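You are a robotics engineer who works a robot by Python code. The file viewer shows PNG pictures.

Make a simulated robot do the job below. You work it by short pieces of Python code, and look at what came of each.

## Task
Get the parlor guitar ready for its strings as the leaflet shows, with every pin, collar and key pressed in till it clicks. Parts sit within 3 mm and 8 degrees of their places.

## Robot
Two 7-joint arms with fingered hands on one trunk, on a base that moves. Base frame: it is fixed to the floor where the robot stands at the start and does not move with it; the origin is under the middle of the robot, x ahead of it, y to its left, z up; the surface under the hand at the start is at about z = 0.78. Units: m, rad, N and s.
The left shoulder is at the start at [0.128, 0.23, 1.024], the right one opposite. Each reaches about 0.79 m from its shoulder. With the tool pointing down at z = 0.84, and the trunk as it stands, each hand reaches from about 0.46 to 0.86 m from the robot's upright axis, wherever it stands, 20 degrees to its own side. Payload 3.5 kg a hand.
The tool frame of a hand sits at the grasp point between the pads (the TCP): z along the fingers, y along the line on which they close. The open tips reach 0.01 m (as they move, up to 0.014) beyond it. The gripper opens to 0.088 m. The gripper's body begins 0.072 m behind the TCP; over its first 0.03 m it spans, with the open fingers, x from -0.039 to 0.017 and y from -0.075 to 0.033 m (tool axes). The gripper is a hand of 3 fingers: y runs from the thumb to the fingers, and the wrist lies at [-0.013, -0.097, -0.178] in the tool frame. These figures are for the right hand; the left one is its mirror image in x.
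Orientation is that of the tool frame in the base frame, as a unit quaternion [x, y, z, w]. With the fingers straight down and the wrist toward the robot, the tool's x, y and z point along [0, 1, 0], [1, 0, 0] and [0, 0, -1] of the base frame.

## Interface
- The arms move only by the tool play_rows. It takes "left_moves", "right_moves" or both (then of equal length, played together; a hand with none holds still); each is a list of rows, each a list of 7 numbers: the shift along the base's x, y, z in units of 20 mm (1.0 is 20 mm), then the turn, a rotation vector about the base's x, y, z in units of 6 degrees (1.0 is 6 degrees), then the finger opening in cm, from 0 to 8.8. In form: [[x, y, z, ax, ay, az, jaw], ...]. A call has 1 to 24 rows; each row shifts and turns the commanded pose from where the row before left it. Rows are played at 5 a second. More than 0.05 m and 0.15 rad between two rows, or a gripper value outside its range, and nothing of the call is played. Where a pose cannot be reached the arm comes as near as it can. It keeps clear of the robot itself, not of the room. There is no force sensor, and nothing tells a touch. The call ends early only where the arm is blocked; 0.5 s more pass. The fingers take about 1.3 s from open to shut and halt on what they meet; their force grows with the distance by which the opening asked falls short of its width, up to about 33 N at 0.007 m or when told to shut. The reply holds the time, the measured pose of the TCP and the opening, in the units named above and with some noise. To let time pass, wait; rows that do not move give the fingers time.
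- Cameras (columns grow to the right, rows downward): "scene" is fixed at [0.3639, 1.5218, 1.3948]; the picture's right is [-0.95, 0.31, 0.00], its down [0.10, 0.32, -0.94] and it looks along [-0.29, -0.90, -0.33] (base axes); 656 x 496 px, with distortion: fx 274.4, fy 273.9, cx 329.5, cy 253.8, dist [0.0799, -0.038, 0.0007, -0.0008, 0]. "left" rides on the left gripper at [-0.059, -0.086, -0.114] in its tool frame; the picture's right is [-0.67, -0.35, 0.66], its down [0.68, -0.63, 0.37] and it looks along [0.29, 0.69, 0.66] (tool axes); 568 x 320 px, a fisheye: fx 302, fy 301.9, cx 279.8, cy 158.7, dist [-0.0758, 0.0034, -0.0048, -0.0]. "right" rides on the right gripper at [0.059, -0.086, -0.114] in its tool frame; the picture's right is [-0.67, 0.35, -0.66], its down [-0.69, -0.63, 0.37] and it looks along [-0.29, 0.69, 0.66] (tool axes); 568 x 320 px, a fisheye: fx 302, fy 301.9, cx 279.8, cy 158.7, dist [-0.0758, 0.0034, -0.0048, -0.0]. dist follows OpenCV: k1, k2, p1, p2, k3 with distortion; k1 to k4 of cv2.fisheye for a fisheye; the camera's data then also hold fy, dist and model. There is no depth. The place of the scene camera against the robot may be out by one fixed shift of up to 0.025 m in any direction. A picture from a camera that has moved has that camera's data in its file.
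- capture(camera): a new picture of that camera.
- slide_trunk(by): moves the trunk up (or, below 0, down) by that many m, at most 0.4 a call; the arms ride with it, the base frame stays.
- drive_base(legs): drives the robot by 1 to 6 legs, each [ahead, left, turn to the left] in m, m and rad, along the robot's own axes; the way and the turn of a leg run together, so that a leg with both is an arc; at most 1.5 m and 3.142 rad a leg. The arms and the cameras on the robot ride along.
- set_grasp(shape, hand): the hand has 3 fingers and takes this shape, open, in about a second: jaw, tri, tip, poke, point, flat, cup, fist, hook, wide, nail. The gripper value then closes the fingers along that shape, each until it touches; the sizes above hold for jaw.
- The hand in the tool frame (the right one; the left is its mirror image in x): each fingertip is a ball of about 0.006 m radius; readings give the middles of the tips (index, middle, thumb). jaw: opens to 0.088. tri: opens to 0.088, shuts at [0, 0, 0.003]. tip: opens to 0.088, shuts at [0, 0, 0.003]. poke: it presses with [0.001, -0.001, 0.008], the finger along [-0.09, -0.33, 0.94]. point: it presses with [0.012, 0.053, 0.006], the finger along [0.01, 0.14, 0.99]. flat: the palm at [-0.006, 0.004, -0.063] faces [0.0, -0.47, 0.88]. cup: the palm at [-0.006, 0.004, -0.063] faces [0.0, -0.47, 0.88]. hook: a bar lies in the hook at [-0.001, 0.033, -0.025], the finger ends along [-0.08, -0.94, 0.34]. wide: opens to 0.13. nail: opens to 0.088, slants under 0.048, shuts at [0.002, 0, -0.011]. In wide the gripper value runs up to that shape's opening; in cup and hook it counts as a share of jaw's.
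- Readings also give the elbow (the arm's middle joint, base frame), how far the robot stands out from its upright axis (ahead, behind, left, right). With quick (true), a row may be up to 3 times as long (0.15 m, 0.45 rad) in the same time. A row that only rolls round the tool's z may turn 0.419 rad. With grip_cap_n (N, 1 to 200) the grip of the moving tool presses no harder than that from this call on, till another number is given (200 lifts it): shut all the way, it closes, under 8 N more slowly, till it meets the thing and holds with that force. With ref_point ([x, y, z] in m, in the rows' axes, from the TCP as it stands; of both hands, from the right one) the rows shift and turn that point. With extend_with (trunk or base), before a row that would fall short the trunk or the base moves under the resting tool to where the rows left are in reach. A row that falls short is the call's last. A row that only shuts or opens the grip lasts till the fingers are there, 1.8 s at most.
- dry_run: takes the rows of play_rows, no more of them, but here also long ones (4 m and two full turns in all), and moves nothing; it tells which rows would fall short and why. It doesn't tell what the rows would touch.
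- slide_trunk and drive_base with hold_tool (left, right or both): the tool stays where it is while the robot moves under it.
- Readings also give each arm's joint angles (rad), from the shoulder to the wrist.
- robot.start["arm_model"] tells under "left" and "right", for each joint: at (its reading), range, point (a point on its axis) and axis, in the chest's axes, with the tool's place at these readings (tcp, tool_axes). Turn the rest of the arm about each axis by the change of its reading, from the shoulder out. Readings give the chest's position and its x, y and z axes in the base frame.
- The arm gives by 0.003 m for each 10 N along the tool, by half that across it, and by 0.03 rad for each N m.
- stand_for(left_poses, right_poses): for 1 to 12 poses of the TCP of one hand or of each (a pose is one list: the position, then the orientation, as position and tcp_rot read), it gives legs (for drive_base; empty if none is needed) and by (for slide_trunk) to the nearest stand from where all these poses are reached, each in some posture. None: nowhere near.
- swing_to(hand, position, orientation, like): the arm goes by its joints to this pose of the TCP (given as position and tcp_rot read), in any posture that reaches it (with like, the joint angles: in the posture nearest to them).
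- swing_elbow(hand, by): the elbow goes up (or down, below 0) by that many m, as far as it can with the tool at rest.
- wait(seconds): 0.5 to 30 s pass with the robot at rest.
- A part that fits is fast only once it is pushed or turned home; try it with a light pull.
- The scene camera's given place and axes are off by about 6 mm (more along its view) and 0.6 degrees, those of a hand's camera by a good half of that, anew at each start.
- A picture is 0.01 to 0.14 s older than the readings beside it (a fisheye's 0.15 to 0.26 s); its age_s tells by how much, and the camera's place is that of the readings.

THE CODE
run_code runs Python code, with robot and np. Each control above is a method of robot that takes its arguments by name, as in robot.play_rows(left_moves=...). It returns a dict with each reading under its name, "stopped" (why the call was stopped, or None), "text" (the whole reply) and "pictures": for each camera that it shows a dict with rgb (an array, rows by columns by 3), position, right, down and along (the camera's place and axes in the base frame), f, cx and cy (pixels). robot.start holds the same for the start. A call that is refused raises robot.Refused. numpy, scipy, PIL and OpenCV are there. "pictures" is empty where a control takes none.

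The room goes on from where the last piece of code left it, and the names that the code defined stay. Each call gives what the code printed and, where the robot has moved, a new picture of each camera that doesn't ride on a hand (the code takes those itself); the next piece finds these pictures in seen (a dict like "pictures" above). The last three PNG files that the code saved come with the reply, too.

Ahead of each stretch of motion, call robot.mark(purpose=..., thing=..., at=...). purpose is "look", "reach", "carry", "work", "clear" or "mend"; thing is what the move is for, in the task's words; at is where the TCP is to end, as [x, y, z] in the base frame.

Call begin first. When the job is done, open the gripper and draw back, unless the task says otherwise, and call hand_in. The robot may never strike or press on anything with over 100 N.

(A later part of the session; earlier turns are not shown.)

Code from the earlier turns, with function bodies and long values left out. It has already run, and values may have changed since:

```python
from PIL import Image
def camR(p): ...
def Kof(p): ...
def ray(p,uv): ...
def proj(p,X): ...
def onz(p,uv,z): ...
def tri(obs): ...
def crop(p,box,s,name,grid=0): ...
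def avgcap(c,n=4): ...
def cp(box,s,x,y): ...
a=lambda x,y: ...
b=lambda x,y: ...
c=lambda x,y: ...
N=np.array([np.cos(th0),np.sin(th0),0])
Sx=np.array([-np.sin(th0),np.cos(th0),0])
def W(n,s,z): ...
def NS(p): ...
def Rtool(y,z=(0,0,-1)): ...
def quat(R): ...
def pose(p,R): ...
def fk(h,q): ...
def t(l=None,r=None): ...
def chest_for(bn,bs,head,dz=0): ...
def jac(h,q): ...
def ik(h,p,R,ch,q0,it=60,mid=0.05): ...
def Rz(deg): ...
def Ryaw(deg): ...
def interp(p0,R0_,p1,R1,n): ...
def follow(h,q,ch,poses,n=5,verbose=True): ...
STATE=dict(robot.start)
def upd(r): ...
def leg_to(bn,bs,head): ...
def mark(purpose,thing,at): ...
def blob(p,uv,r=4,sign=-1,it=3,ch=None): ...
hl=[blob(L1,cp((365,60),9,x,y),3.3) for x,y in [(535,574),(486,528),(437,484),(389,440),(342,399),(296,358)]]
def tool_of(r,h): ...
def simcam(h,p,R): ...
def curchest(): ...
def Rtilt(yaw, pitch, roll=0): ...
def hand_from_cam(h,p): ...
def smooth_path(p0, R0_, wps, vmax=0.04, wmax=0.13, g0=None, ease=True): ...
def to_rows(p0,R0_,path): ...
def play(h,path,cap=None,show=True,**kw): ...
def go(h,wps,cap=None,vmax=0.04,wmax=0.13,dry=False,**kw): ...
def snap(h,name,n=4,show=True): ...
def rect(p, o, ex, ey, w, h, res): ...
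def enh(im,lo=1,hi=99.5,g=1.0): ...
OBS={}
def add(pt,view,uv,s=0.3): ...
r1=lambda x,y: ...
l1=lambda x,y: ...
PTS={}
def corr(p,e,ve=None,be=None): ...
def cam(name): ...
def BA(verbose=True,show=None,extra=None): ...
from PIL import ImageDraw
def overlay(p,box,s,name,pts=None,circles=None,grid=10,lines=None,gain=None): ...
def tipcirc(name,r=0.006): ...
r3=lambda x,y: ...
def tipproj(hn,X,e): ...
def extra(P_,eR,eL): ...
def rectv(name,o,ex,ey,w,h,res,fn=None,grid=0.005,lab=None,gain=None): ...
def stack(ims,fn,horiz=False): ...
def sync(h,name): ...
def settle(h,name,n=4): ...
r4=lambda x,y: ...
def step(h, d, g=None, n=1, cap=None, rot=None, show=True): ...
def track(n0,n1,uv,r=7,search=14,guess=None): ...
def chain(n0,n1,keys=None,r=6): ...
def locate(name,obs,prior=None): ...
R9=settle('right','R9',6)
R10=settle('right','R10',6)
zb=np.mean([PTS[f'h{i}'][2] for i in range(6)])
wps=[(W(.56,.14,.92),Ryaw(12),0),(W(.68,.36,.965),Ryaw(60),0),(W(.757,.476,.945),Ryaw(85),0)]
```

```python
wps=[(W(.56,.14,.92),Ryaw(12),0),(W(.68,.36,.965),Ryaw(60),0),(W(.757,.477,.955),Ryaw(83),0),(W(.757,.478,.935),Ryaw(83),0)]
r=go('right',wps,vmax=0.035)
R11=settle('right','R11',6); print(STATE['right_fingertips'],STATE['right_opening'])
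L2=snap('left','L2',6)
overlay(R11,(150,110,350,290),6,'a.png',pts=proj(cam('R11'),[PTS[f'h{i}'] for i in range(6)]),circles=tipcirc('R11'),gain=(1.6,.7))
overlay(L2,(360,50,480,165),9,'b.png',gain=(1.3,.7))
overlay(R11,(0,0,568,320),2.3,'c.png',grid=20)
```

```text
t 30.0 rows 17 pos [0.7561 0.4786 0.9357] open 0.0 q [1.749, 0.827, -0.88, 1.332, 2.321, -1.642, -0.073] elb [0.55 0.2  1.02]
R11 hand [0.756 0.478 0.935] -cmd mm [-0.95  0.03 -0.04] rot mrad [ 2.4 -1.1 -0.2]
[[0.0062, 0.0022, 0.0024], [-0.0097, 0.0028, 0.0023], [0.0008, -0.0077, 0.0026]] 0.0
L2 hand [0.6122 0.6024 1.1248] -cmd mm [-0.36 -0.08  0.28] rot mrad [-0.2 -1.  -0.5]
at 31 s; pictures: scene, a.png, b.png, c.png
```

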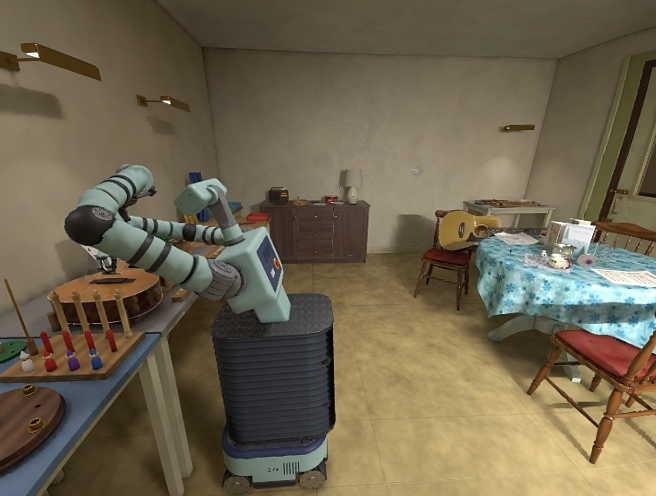

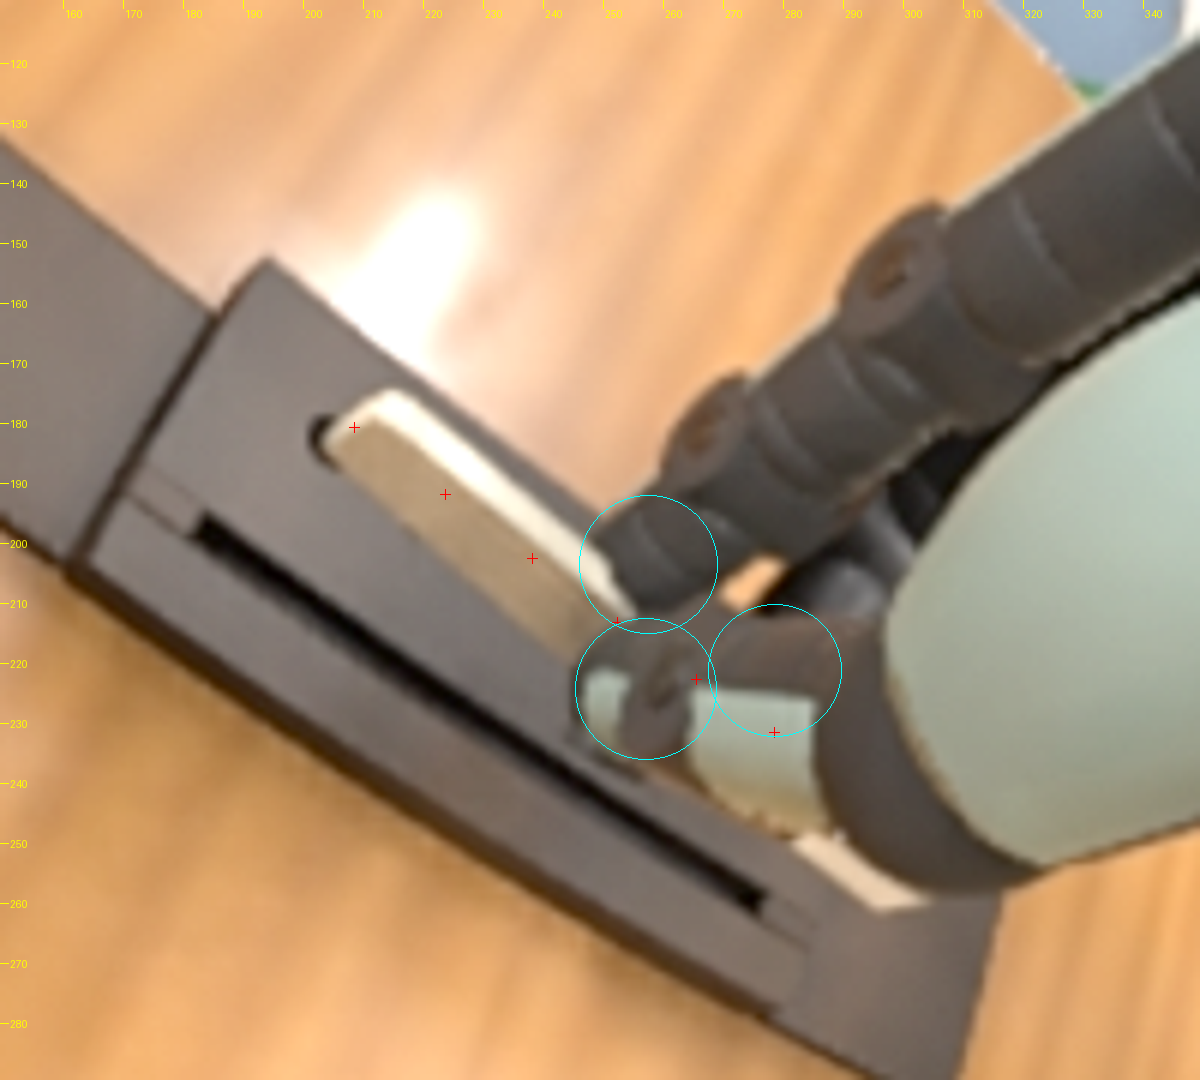

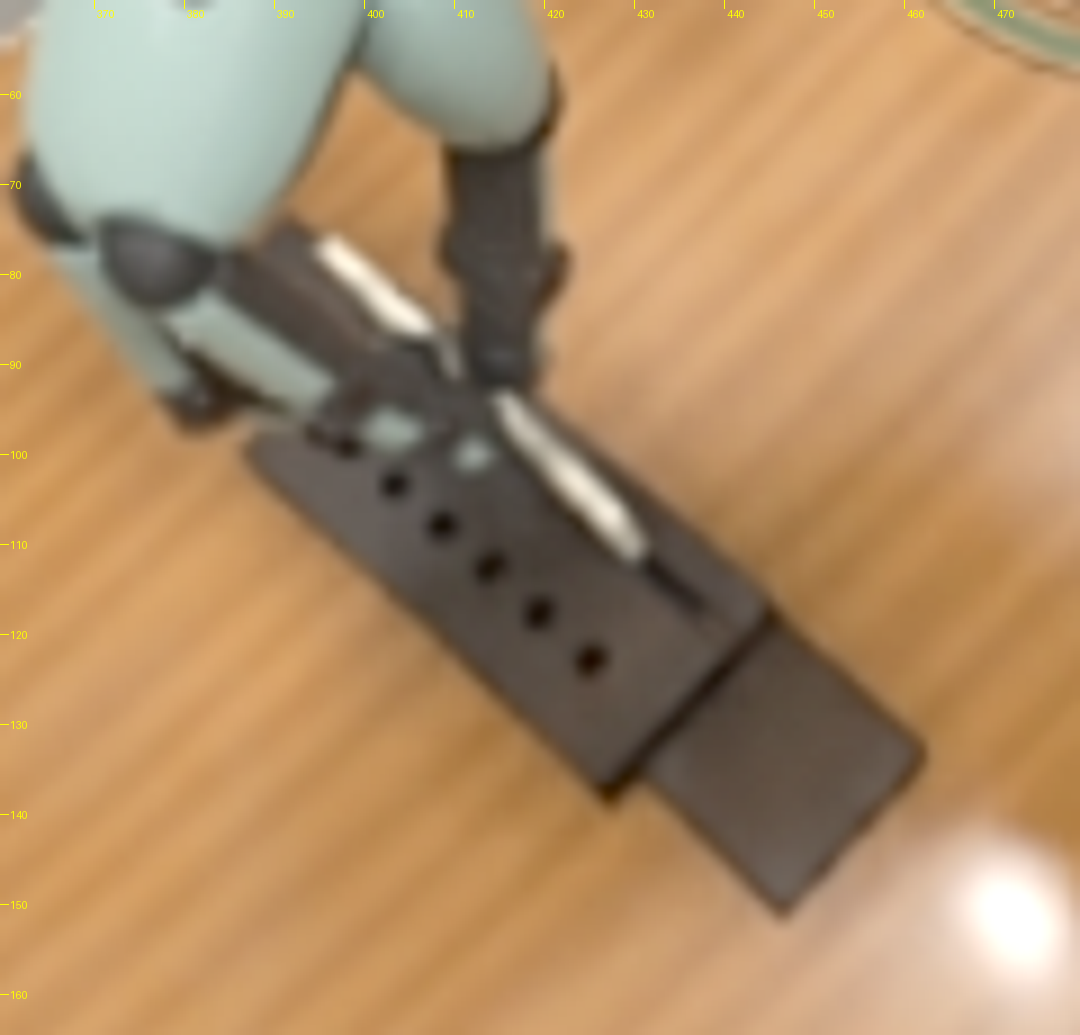

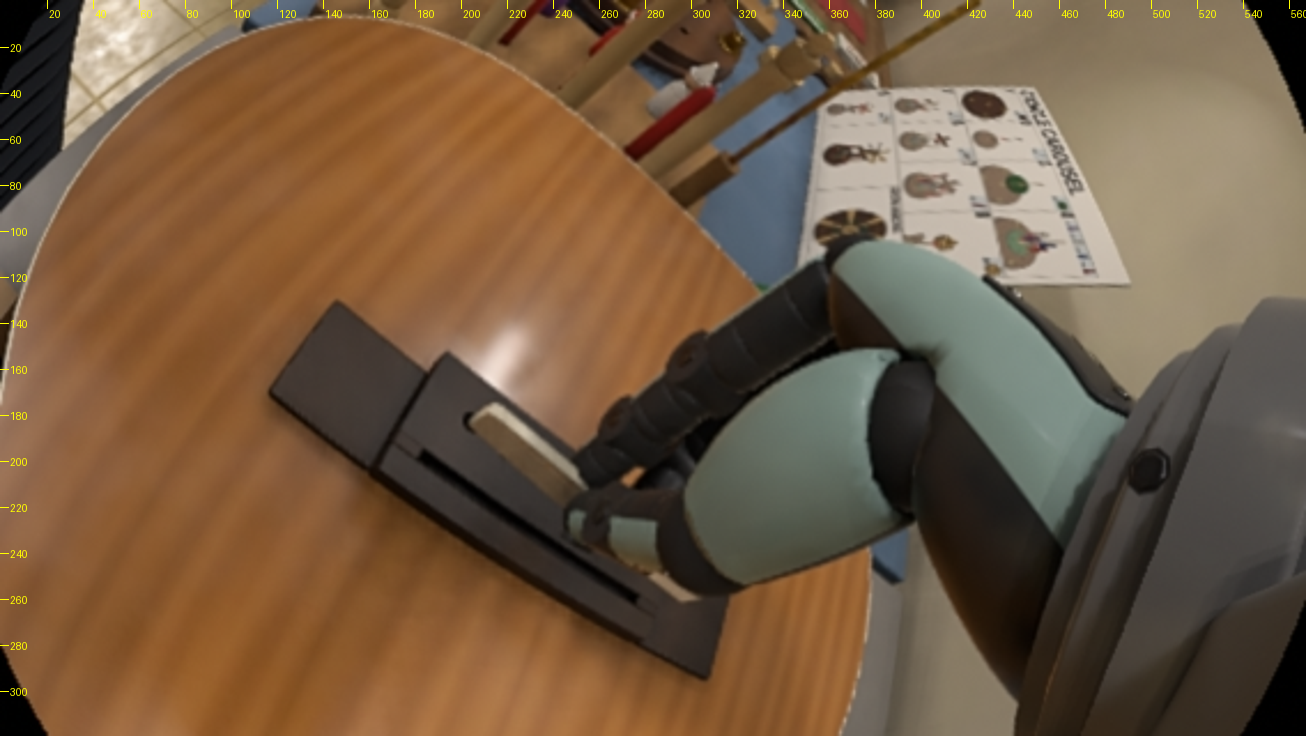

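```python
i1=crop(R11,(110,120,230,215),7,'t.png',10); stack([Image.fromarray(enh(np.array(i1),0,90))],'a.png')
i1=crop(R11,(255,235,330,305),12,'t.png',10); stack([Image.fromarray(enh(np.array(i1),0,90))],'b.png')
i1=crop(L2,(370,65,470,160),11,'t.png',10); stack([Image.fromarray(enh(np.array(i1),0,99.9,.8))],'c.png')
```

```text
at 31 s; pictures: b.png, t.png, c.png
```

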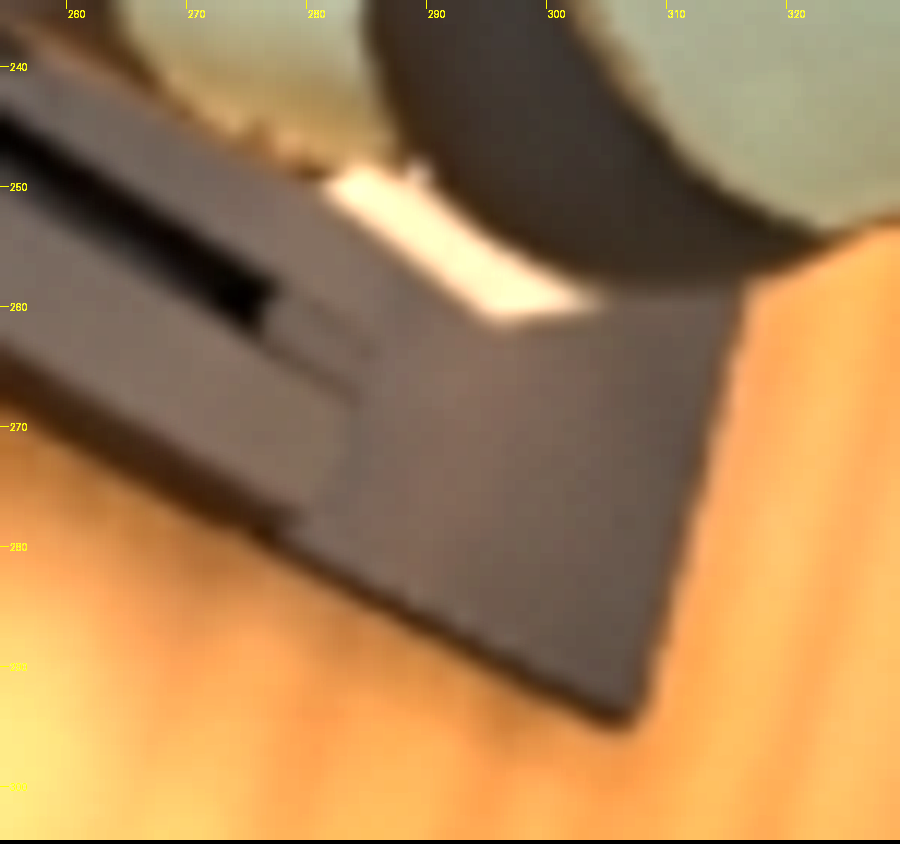

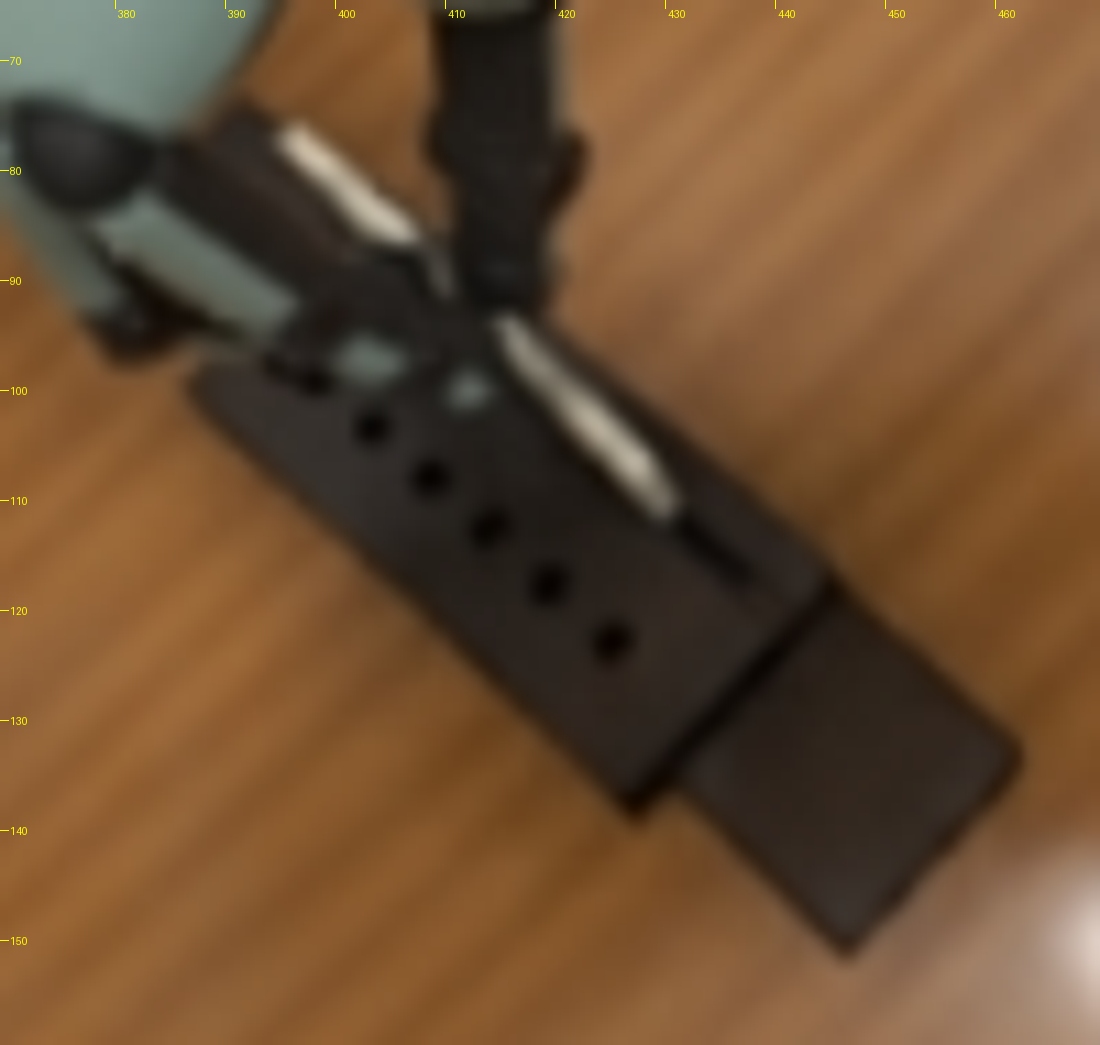

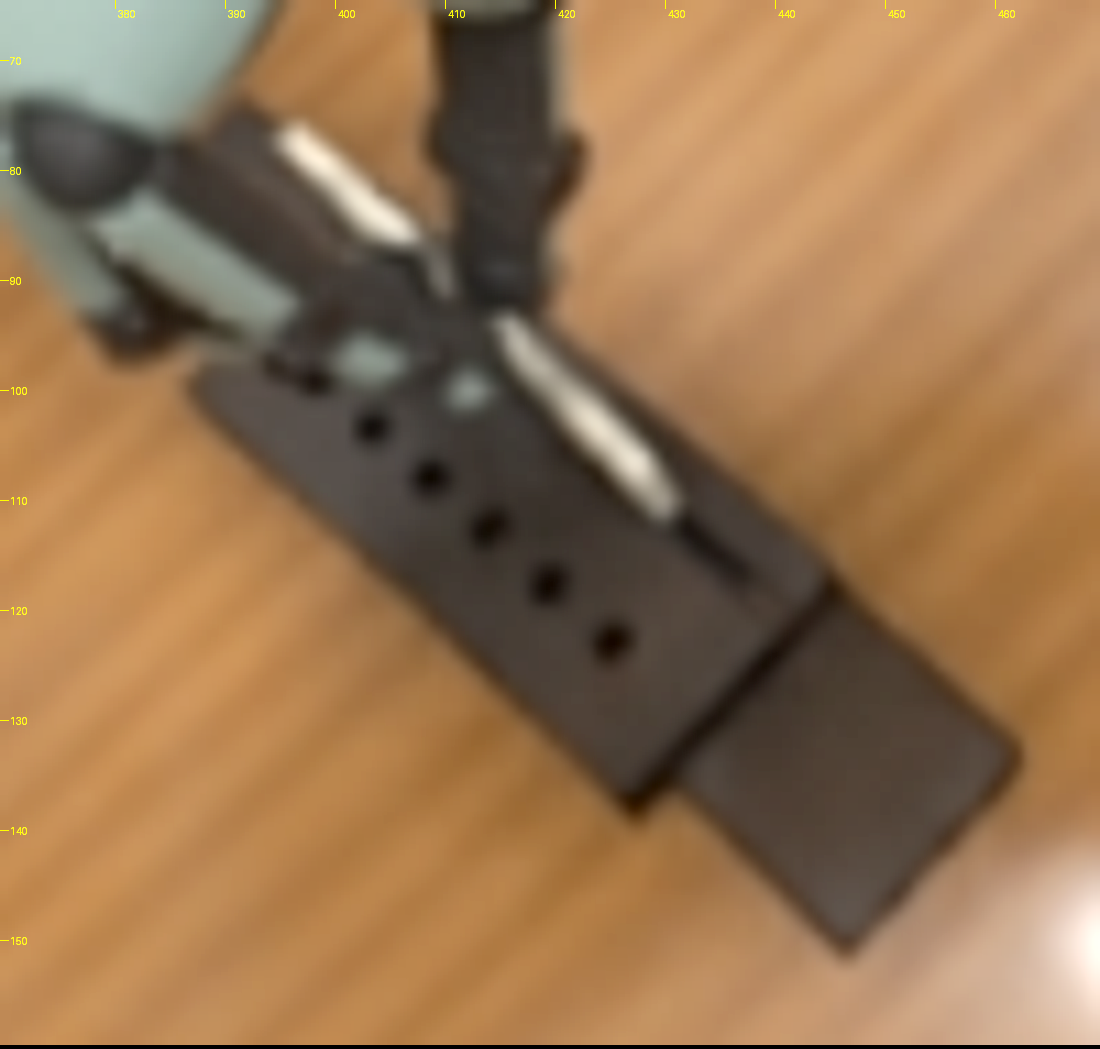

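```python
def crop(p,box,s,name=None,grid=0):
    im=Image.fromarray(p['rgb']).crop(box)
    im=im.resize((int(im.width*s),int(im.height*s)),Image.BICUBIC)
    if grid:
        d=ImageDraw.Draw(im)
        for u in range((box[0]//grid+1)*grid,box[2],grid):
            x=(u-box[0]+.5)*s; d.line([(x,0),(x,8)],fill=(255,255,0)); d.text((x+2,8),str(u),fill=(255,255,0))
        for v in range((box[1]//grid+1)*grid,box[3],grid):
            y=(v-box[1]+.5)*s; d.line([(0,y),(8,y)],fill=(255,255,0)); d.text((10,y-5),str(v),fill=(255,255,0))
    if name: im.save(name)
    return im
def overlay(p,box,s,name=None,pts=None,circles=None,grid=10,lines=None,gain=None):
    q=p if gain is None else dict(p,rgb=(255*(np.clip(p['rgb']/255.*gain[0],0,1))**gain[1]).astype(np.uint8))
    im=crop(q,box,s,None,grid); d=ImageDraw.Draw(im)
    f=lambda uv:((uv[0]-box[0]+.5)*s,(uv[1]-box[1]+.5)*s)
    for uv in (pts if pts is not None else []):
        x,y=f(uv); d.line([(x-5,y),(x+5,y)],fill=(255,0,0)); d.line([(x,y-5),(x,y+5)],fill=(255,0,0))
    for uv,r_ in (circles or []):
        x,y=f(uv); d.ellipse([x-r_*s,y-r_*s,x+r_*s,y+r_*s],outline=(0,255,255))
    for ln in (lines or []):
        d.line([f(u) for u in ln],fill=(0,255,0))
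    if name: im.save(name)
    return im
overlay(R11,(110,120,230,215),11,'a.png',gain=(1.5,.7))
```

```text
at 31 s; pictures: a.png
```

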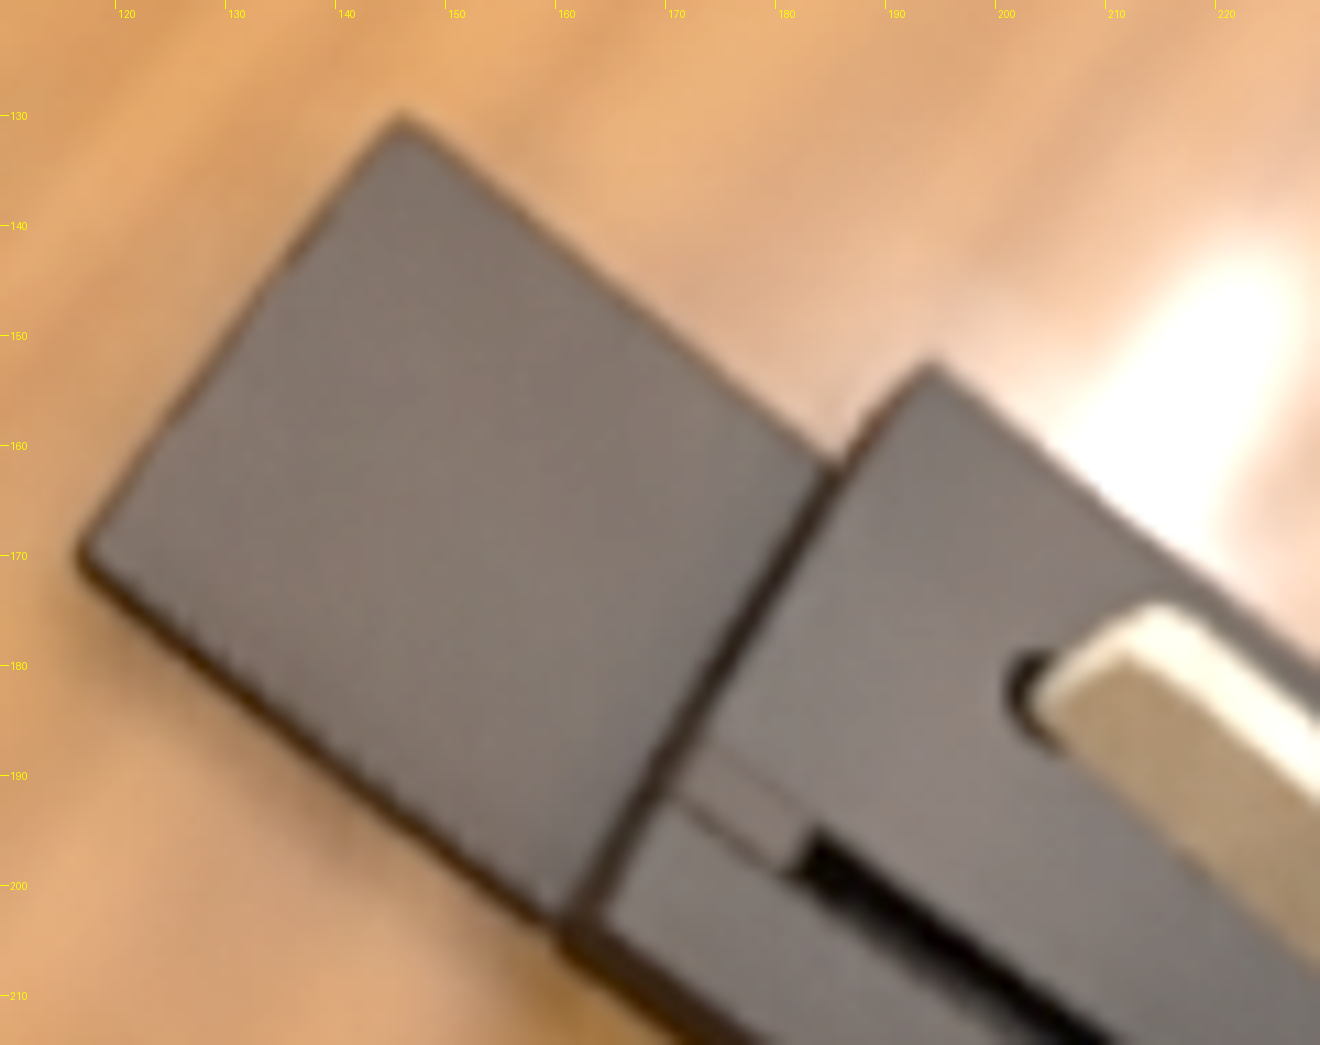

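```python
ra=lambda x,y:cp((110,120),11,x,y); rb=lambda x,y:cp((255,235),12,x,y); lc=lambda x,y:cp((370,65),11,x,y); r1c=lambda x,y:cp((55,15),11,x,y); l1c=lambda x,y:cp((365,60),9,x,y)
for i in range(5): add(f'h{i}','L2',blob(L2,np.array(hl[i])+[.6,-.5],3.3),.2)
add('h0','R11',(205.3,183.3),.6)
add('w1','R11',ra(403,108),.4); add('w1','L2',lc(842,955),.7); add('w1','R1',r1c(124,538),.6)
add('w2','R11',ra(76,556),.6); add('w2','L2',lc(1026,757),.6); add('w2','R1',r1c(232,672),.7)
add('w3','R11',rb(632,722),.7); add('w3','R1',r1c(901,234),.7); add('w3','L1b',np.array(l1c(236,128))+[.3,-.13],.6)
add('b1','R11',ra(935,354),.4); add('b1','R1',r1c(268,385),.7); add('b1','L2',lc(627,797),.7)
add('slN','R11',ra(800,851),.4); add('slN','L2',lc(752,585),.7); add('slN','R1',r1c(387,478),.9)
add('slF','R11',rb(270,308),.4); add('slF','L1b',np.array(l1c(328,259))+[.3,-.13],.7); add('slF','R1',r1c(728,271),.9)
BA(show=['h','w','b1','sl','rk','t'],extra=extra)
cR,cL=cam('R11'),cam('L2')
for nm,o in {'topN':[(cR,ra(1143,626)),(cL,lc(640,467))],'botN_headside':[(cR,ra(1033,712)),(cL,lc(680,503))],'botF_headside':[(cR,rb(497,325)),(cL,lc(330,155))]}.items():
    X,e=tri(o); print(nm,NS(X),e)
```

```text
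cost 23.1 R [ 1.26 -0.05 -1.36 -0.62  1.75 -0.22] +- [0.63 0.63 1.1  2.59 2.41 1.85]
  L [ 1.65  0.83  9.05 -5.47  0.86 -1.63] +- [1.38 1.61 1.49 3.29 3.13 2.6 ]
   L0 15 rms 0.19 worst rk4 0.58 [ 0.4  0.1 -0.3 -0.1  0.1  1.3]
   L1b 11 rms 0.25 worst slF 0.8 [-0.2 -0.1 -0.2  0.2  0.7 -0.7]
   L2 9 rms 0.25 worst b1 0.47 [ 0.1  0.2  0.   0.2 -0.1  0.4]
   R0 16 rms 0.25 worst rk3 0.83 [ 0.1  0.3  0.   0.4 -0.  -0.4]
   R1 27 rms 0.3 worst pr2 0.89 [ 0.1 -0.8  1.1 -1.2 -1.5 -1.2]
   R11 7 rms 0.13 worst h0 0.19 [ 0.4  0.2  0.5 -0.1 -0.4  0.2]
   R2b 1 rms 0.07 worst icon 0.07 [-0.  -0.2  0.2 -0.2 -0.1 -0.2]
   R3 19 rms 0.16 worst pr2b 0.32 [-0.5 -1.2  0.  -0.4 -0.2 -0.3]
   R4 12 rms 0.19 worst pr2b 0.58 [-0.2  0.8 -0.3  0.4  0.6  0.5]
   h0 [0.7289 0.4902 0.9042] [1.1 0.8 1.6]
   h1 [0.7403 0.4902 0.9046] [1.2 0.8 1.8]
   h2 [0.7515 0.49   0.9049] [1.2 0.9 1.8]
   h3 [0.7633 0.49   0.9045] [1.3 0.9 1.8]
   h4 [0.7748 0.49   0.9043] [1.3 0.9 1.8]
   h5 [0.7862 0.49   0.9046] [1.4 0.9 1.8]
   rk3 [0.5691 0.1698 0.7947] [1.1 0.8 1.7]
   rk4 [0.5304 0.1697 0.7925] [1.  0.8 1.9]
   t0 [0.5477 0.2465 0.8181] [0.9 0.7 1.5]
   t1 [0.5478 0.2865 0.8181] [1.  0.8 1.5]
   t2 [0.5478 0.3265 0.8181] [1.  0.9 1.5]
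   t3 [0.5489 0.3668 0.8138] [0.9 0.8 2.7]
   t4 [0.5486 0.4064 0.8158] [0.9 0.9 2.7]
   t5 [0.5485 0.4466 0.8153] [1.  0.9 2.6]
   slotF [0.5511 0.1563 0.7941] [1.6 1.1 2.7]
   w1 [0.6817 0.497  0.899 ] [0.9 1.  1.8]
   w2 [0.6819 0.4649 0.8979] [0.9 0.9 1.8]
   w3 [0.8324 0.4643 0.8996] [2.3 0.9 2.4]
   b1 [0.7135 0.5027 0.9049] [1.1 1.1 1.8]
   slN [0.7208 0.4738 0.904 ] [1.1 0.9 2. ]
   slF [0.794  0.4738 0.9046] [2.  0.9 2.3]
topN [0.7231 0.4782 0.9335] [array([0.9, 0.1]), array([0.3, 0.2])]
botN_headside [0.7225 0.4764 0.9244] [array([-0.2, -0. ]), array([-0.1, -0. ])]
botF_headside [0.7935 0.4697 0.9238] [array([0.1, 0. ]), array([0., 0.])]
at 31 s; pictures: none, as the robot has not moved
```

```python
step('right',(-0.0009,-0.0012,-0.0175),n=4,rot=Rz(5.4))
R12=settle('right','R12',6); print(STATE['right_fingertips'],STATE['right_opening'])
L3=snap('left','L3',6)
o=chain('R11','R12',keys=['w1','w2','w3','b1','slN','slF']); print(o)
o=chain('L2','L3',keys=['w1','w2','b1','h0','h1','h2','h3'])
overlay(R12,(175,150,325,280),8.5,'a.png',pts=proj(cam('R12'),[PTS[k] for k in('slN','slF','h0','b1')]),gain=(1.6,.7))
overlay(L3,(380,70,460,140),13,'b.png',gain=(1.3,.7))
```

```text
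t 31.8 rows 4 pos [0.7561 0.4767 0.9163] open 0.0 q [1.716, 0.801, -0.867, 1.297, 2.356, -1.677, -0.173] elb [0.55 0.2  1.01]
R12 hand [0.7549 0.4788 0.9174] -cmd mm [-1.22  2.05 -0.11] rot mrad [ 3.   4.2 -1.2]
[[0.0062, 0.0022, 0.0024], [-0.0096, 0.0029, 0.0027], [0.0, -0.008, 0.0034]] 0.0
L3 hand [0.6122 0.6024 1.1248] -cmd mm [-0.36 -0.1   0.27] rot mrad [-0.2 -1.  -0.6]
R12 moved mm [ -0.57  -0.83 -18.02] ve [ 0.6 -1.6  0.  -0.3  0.1 -3.5] 4 res 0.39
{'w1': array([166.0917, 109.4378]), 'w2': array([131.4901, 147.5544]), 'w3': array([324.5045, 300.2765]), 'b1': array([216.1772, 137.2793])}
L3 moved mm [-0.04  0.05  0.01] ve [ 0.1  0.2  0.1  0.6 -0.5 -0.6] 5 res 0.68
at 32 s; pictures: scene, a.png, b.png
```

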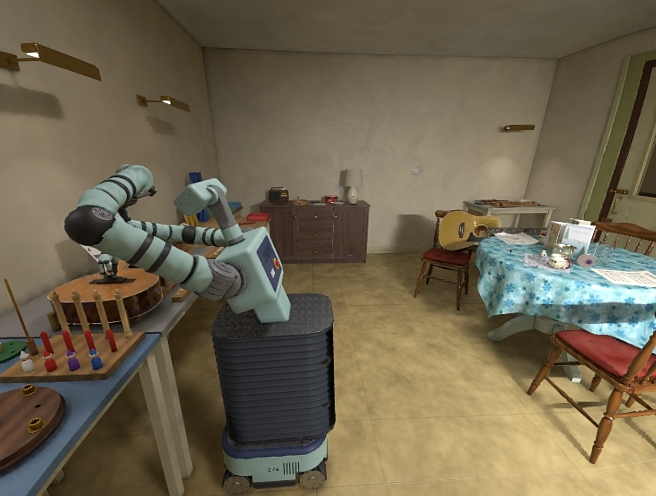

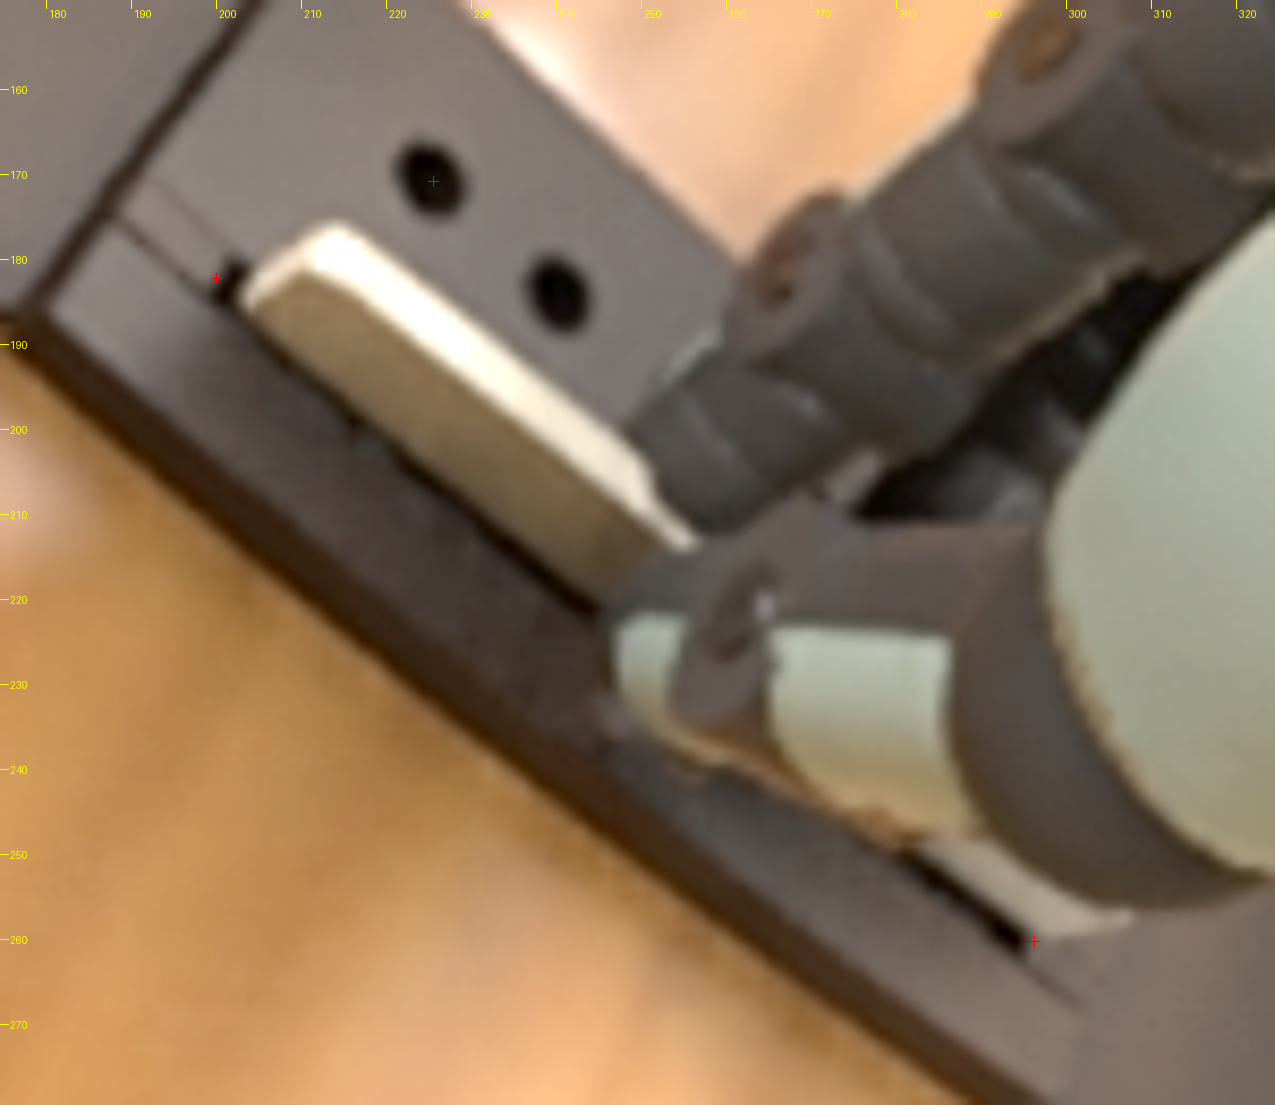

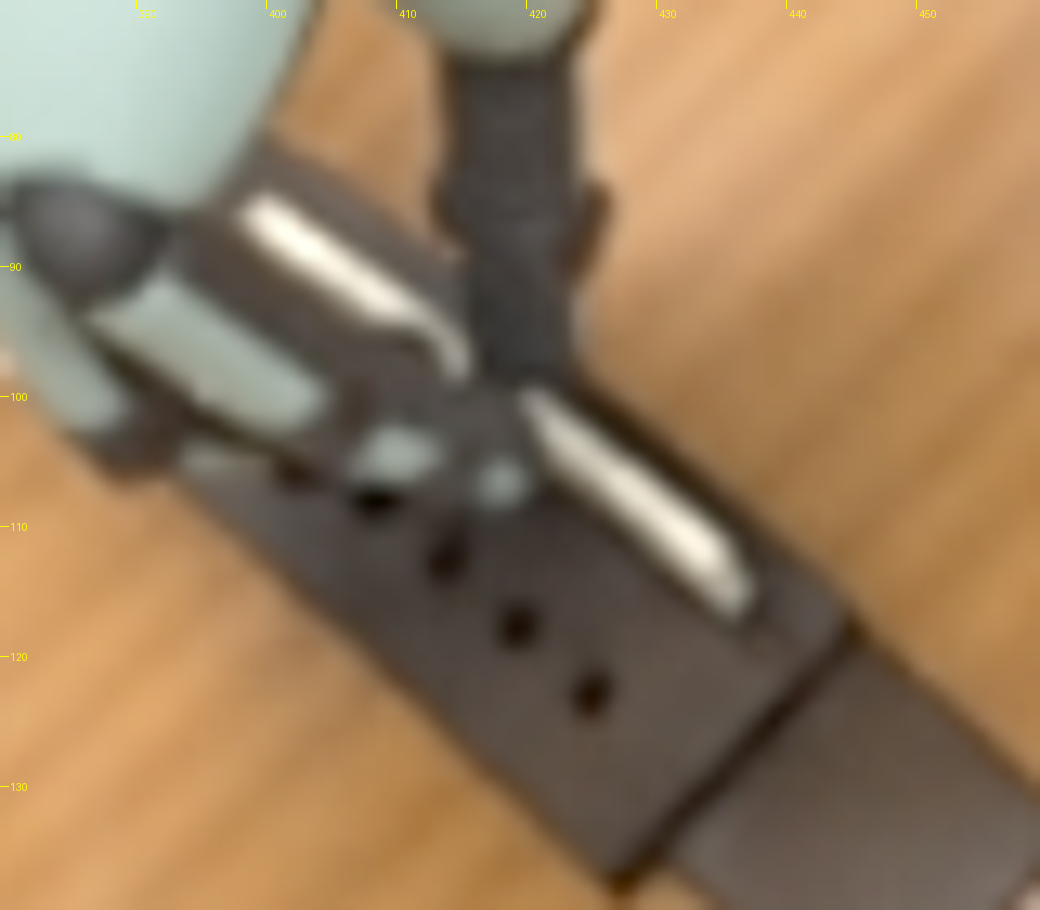

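```python
rr=lambda x,y:cp((175,150),8.5,x,y)
for k in ('w1','w2','w3','b1'): 
    pass
add('h0','R12',blob(R12,rr(431,180),6.5),.15); add('h1','R12',blob(R12,rr(559,294),6.5),.15)
for k in ('w1','w2','w3','b1'):
    g=np.array(OBS[k]['R11'][:2])+proj(cam('R12'),PTS[k])[0]-proj(cam('R11'),PTS[k])[0]; u,mx=track('R11','R12',OBS[k]['R11'][:2],5,4,g); add(k,'R12',u,.4)
add('slN','R12',rr(223,273),.5)
for i in range(3): add(f'h{i}','L3',blob(L3,np.array(hl[i])+[.6,-.5],3.3),.2)
for k in ('w1','w2','b1'): add(k,'L3',track('L2','L3',OBS[k]['L2'][:2],5,3)[0],.6)
BA(show=['h0','h1','sl'],extra=extra)
cR,cL=cam('R12'),cam('L3'); lb=lambda x,y:cp((380,70),13,x,y)
for nm,o in {'topN':[(cR,rr(322,242)),(cL,lb(712,560))],'botN_headside':[(cR,rr(241,303)),(cL,lb(754,598))]}.items():
    X,e=tri(o); print(nm,NS(X),e)
zb=0.9045
stack([rectv('R11',W(.705,.483,zb),N,-Sx,.105,.018,.00008,gain=(2,.7)),rectv('R12',W(.705,.483,zb),N,-Sx,.105,.018,.00008,gain=(2,.7)),rectv('R12',W(.705,.483,zb+.002),N,-Sx,.105,.018,.00008,gain=(2,.7)),
rectv('L1b',W(.705,.483,zb),N,-Sx,.105,.018,.00008,gain=(2,.7)),rectv('L3',W(.705,.483,zb+.0125),N,-Sx,.105,.018,.00008,gain=(1,1))],'a.png')
```

```text
cost 27.6 R [ 1.3  -0.   -1.9  -0.34  1.55 -0.48] +- [0.63 0.62 1.02 2.56 2.39 1.82]
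  L [ 1.63  1.18  8.6  -5.61  0.8  -1.68] +- [1.32 1.56 1.4  3.29 3.12 2.58]
   L0 15 rms 0.19 worst rk4 0.58 [ 0.5  0.1 -0.2 -0.1 -0.1  1.6]
   L1b 11 rms 0.23 worst slF 0.7 [-0.3 -0.2 -0.2  0.1  0.7 -0.8]
   L2 9 rms 0.3 worst slN 0.6 [0.1 0.1 0.  0.1 0.  0.3]
   L3 6 rms 0.29 worst b1 0.57 [ 0.   0.1 -0.1  0.3  0.1  0.1]
   R0 16 rms 0.25 worst rk3 0.84 [ 0.1  0.3  0.   0.4 -0.1 -0.4]
   R1 27 rms 0.3 worst pr2 0.9 [ 0.  -0.7  1.1 -1.3 -1.3 -1.1]
   R11 7 rms 0.31 worst w2 0.55 [ 0.2  0.9  0.5 -0.1 -0.4  0.7]
   R12 7 rms 0.22 worst slN 0.5 [ 0.4 -0.8  0.1  0.  -0.1 -0.5]
   R2b 1 rms 0.08 worst icon 0.08 [-0.1 -0.2  0.2 -0.2 -0.1 -0.2]
   R3 19 rms 0.16 worst pr2b 0.32 [-0.6 -1.2 -0.  -0.4 -0.2 -0.3]
   R4 12 rms 0.19 worst pr2b 0.59 [-0.2  0.8 -0.4  0.5  0.7  0.6]
   h0 [0.7281 0.4903 0.9047] [0.8 0.7 1.3]
   h1 [0.7396 0.4903 0.9048] [0.9 0.7 1.3]
   slotF [0.5506 0.1564 0.7945] [1.5 1.  2.7]
   slN [0.7201 0.474  0.905 ] [0.9 0.9 1.7]
   slF [0.7932 0.4739 0.9053] [1.8 0.8 2.1]
topN [0.7221 0.4741 0.9149] [array([0.1, 0. ]), array([0., 0.])]
botN_headside [0.7215 0.4724 0.9063] [array([-1. , -0.2]), array([-0.4, -0.2])]
at 32 s; pictures: a.png
```

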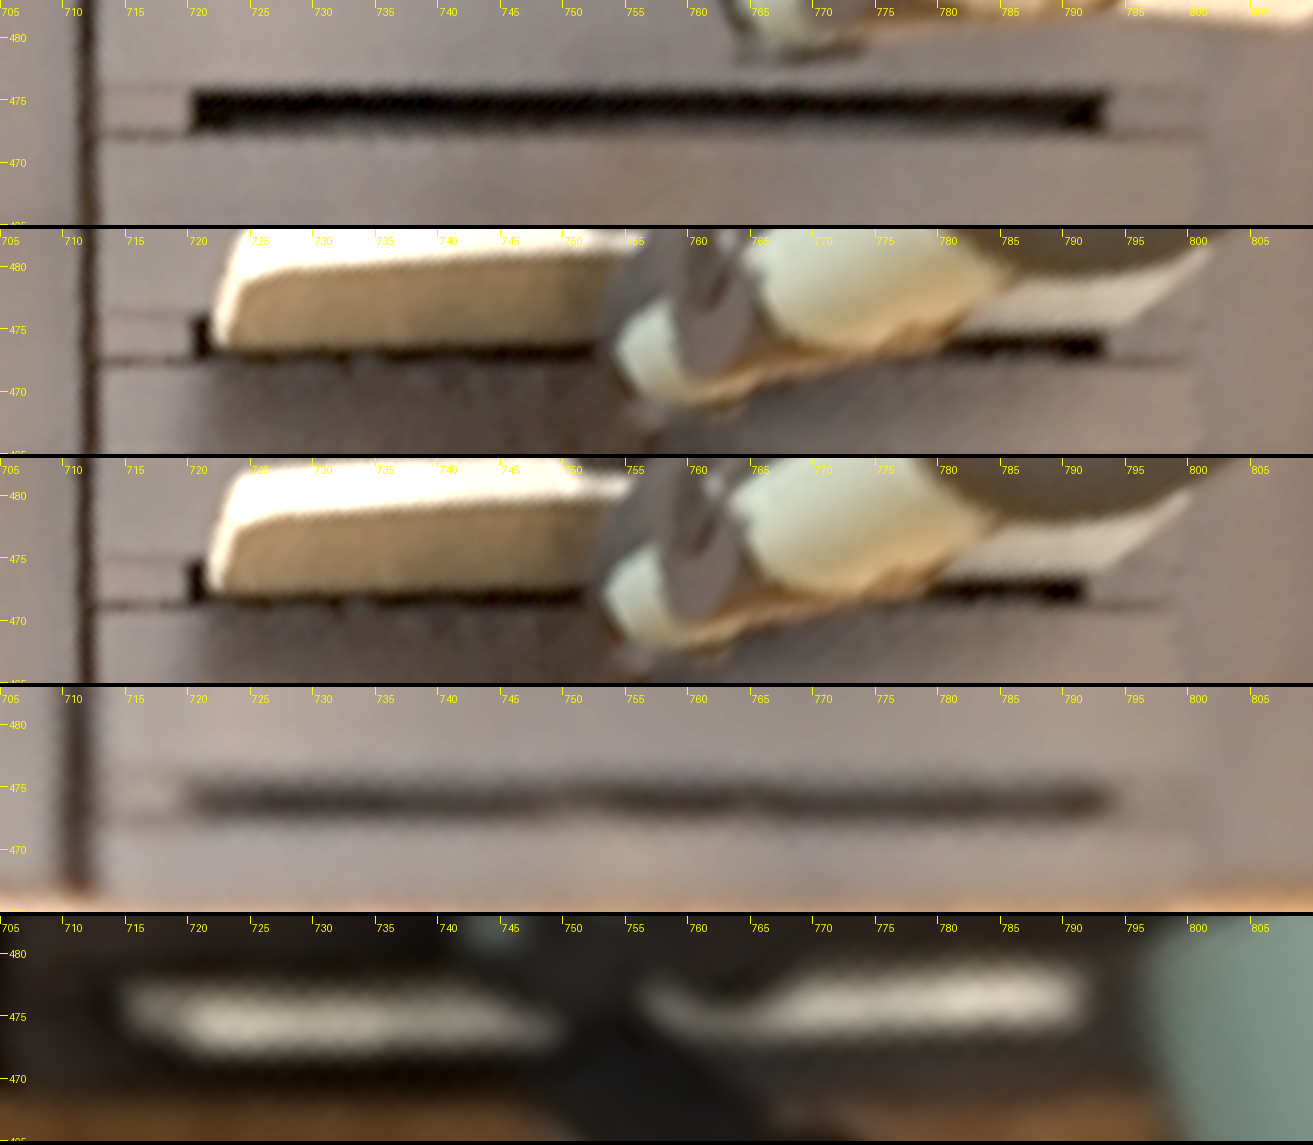

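```python
step('right',(-0.0003,-0.0004,-0.0005),n=1,rot=Rz(-1.1),show=False)
step('right',(0,0,-0.0038),n=3)
R13=settle('right','R13',6); print(STATE['right_fingertips'],STATE['right_opening'])
L4=snap('left','L4',6)
o=chain('R12','R13',keys=['w1','w2','w3','b1','h0','h1'])
o=chain('L3','L4',keys=['w1','w2','b1','h0','h1','h2'])
zb=0.9047
stack([rectv('R12',W(.705,.486,zb),N,-Sx,.105,.021,.00008,gain=(2,.7)),rectv('R13',W(.705,.486,zb),N,-Sx,.105,.021,.00008,gain=(2,.7)),
rectv('L3',W(.705,.483,zb+.0125),N,-Sx,.105,.018,.00008,gain=(1,1)),rectv('L4',W(.705,.483,zb+.0085),N,-Sx,.105,.018,.00008,gain=(1,1))],'a.png')
overlay(R13,(175,150,325,280),8,'b.png',gain=(1.6,.7))
```

```text
t 34.4 rows 3 pos [0.7547 0.4766 0.9144] open 0.0 q [1.702, 0.812, -0.867, 1.323, 2.334, -1.656, -0.164] elb [0.55 0.2  1.01]
R13 hand [0.7541 0.477  0.9145] -cmd mm [-1.69  0.6   1.34] rot mrad [ 4.  -1.7  2.6]
[[0.0062, 0.0022, 0.0024], [-0.0096, 0.0029, 0.0027], [0.0, -0.008, 0.0034]] 0.0
L4 hand [0.6121 0.6027 1.1248] -cmd mm [-0.46  0.26  0.26] rot mrad [-0.6 -1.1 -0.5]
R13 moved mm [-1.16 -1.35 -3.85] ve [ 0.1 -0.2 -0.9  0.  -0.6  0.6] 6 res 0.17
L4 moved mm [-0.06  0.36 -0.05] ve [ 0.   0.1 -0.1  0.3 -0.1 -0.3] 5 res 0.07
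at 35 s; pictures: scene, a.png, b.png
```

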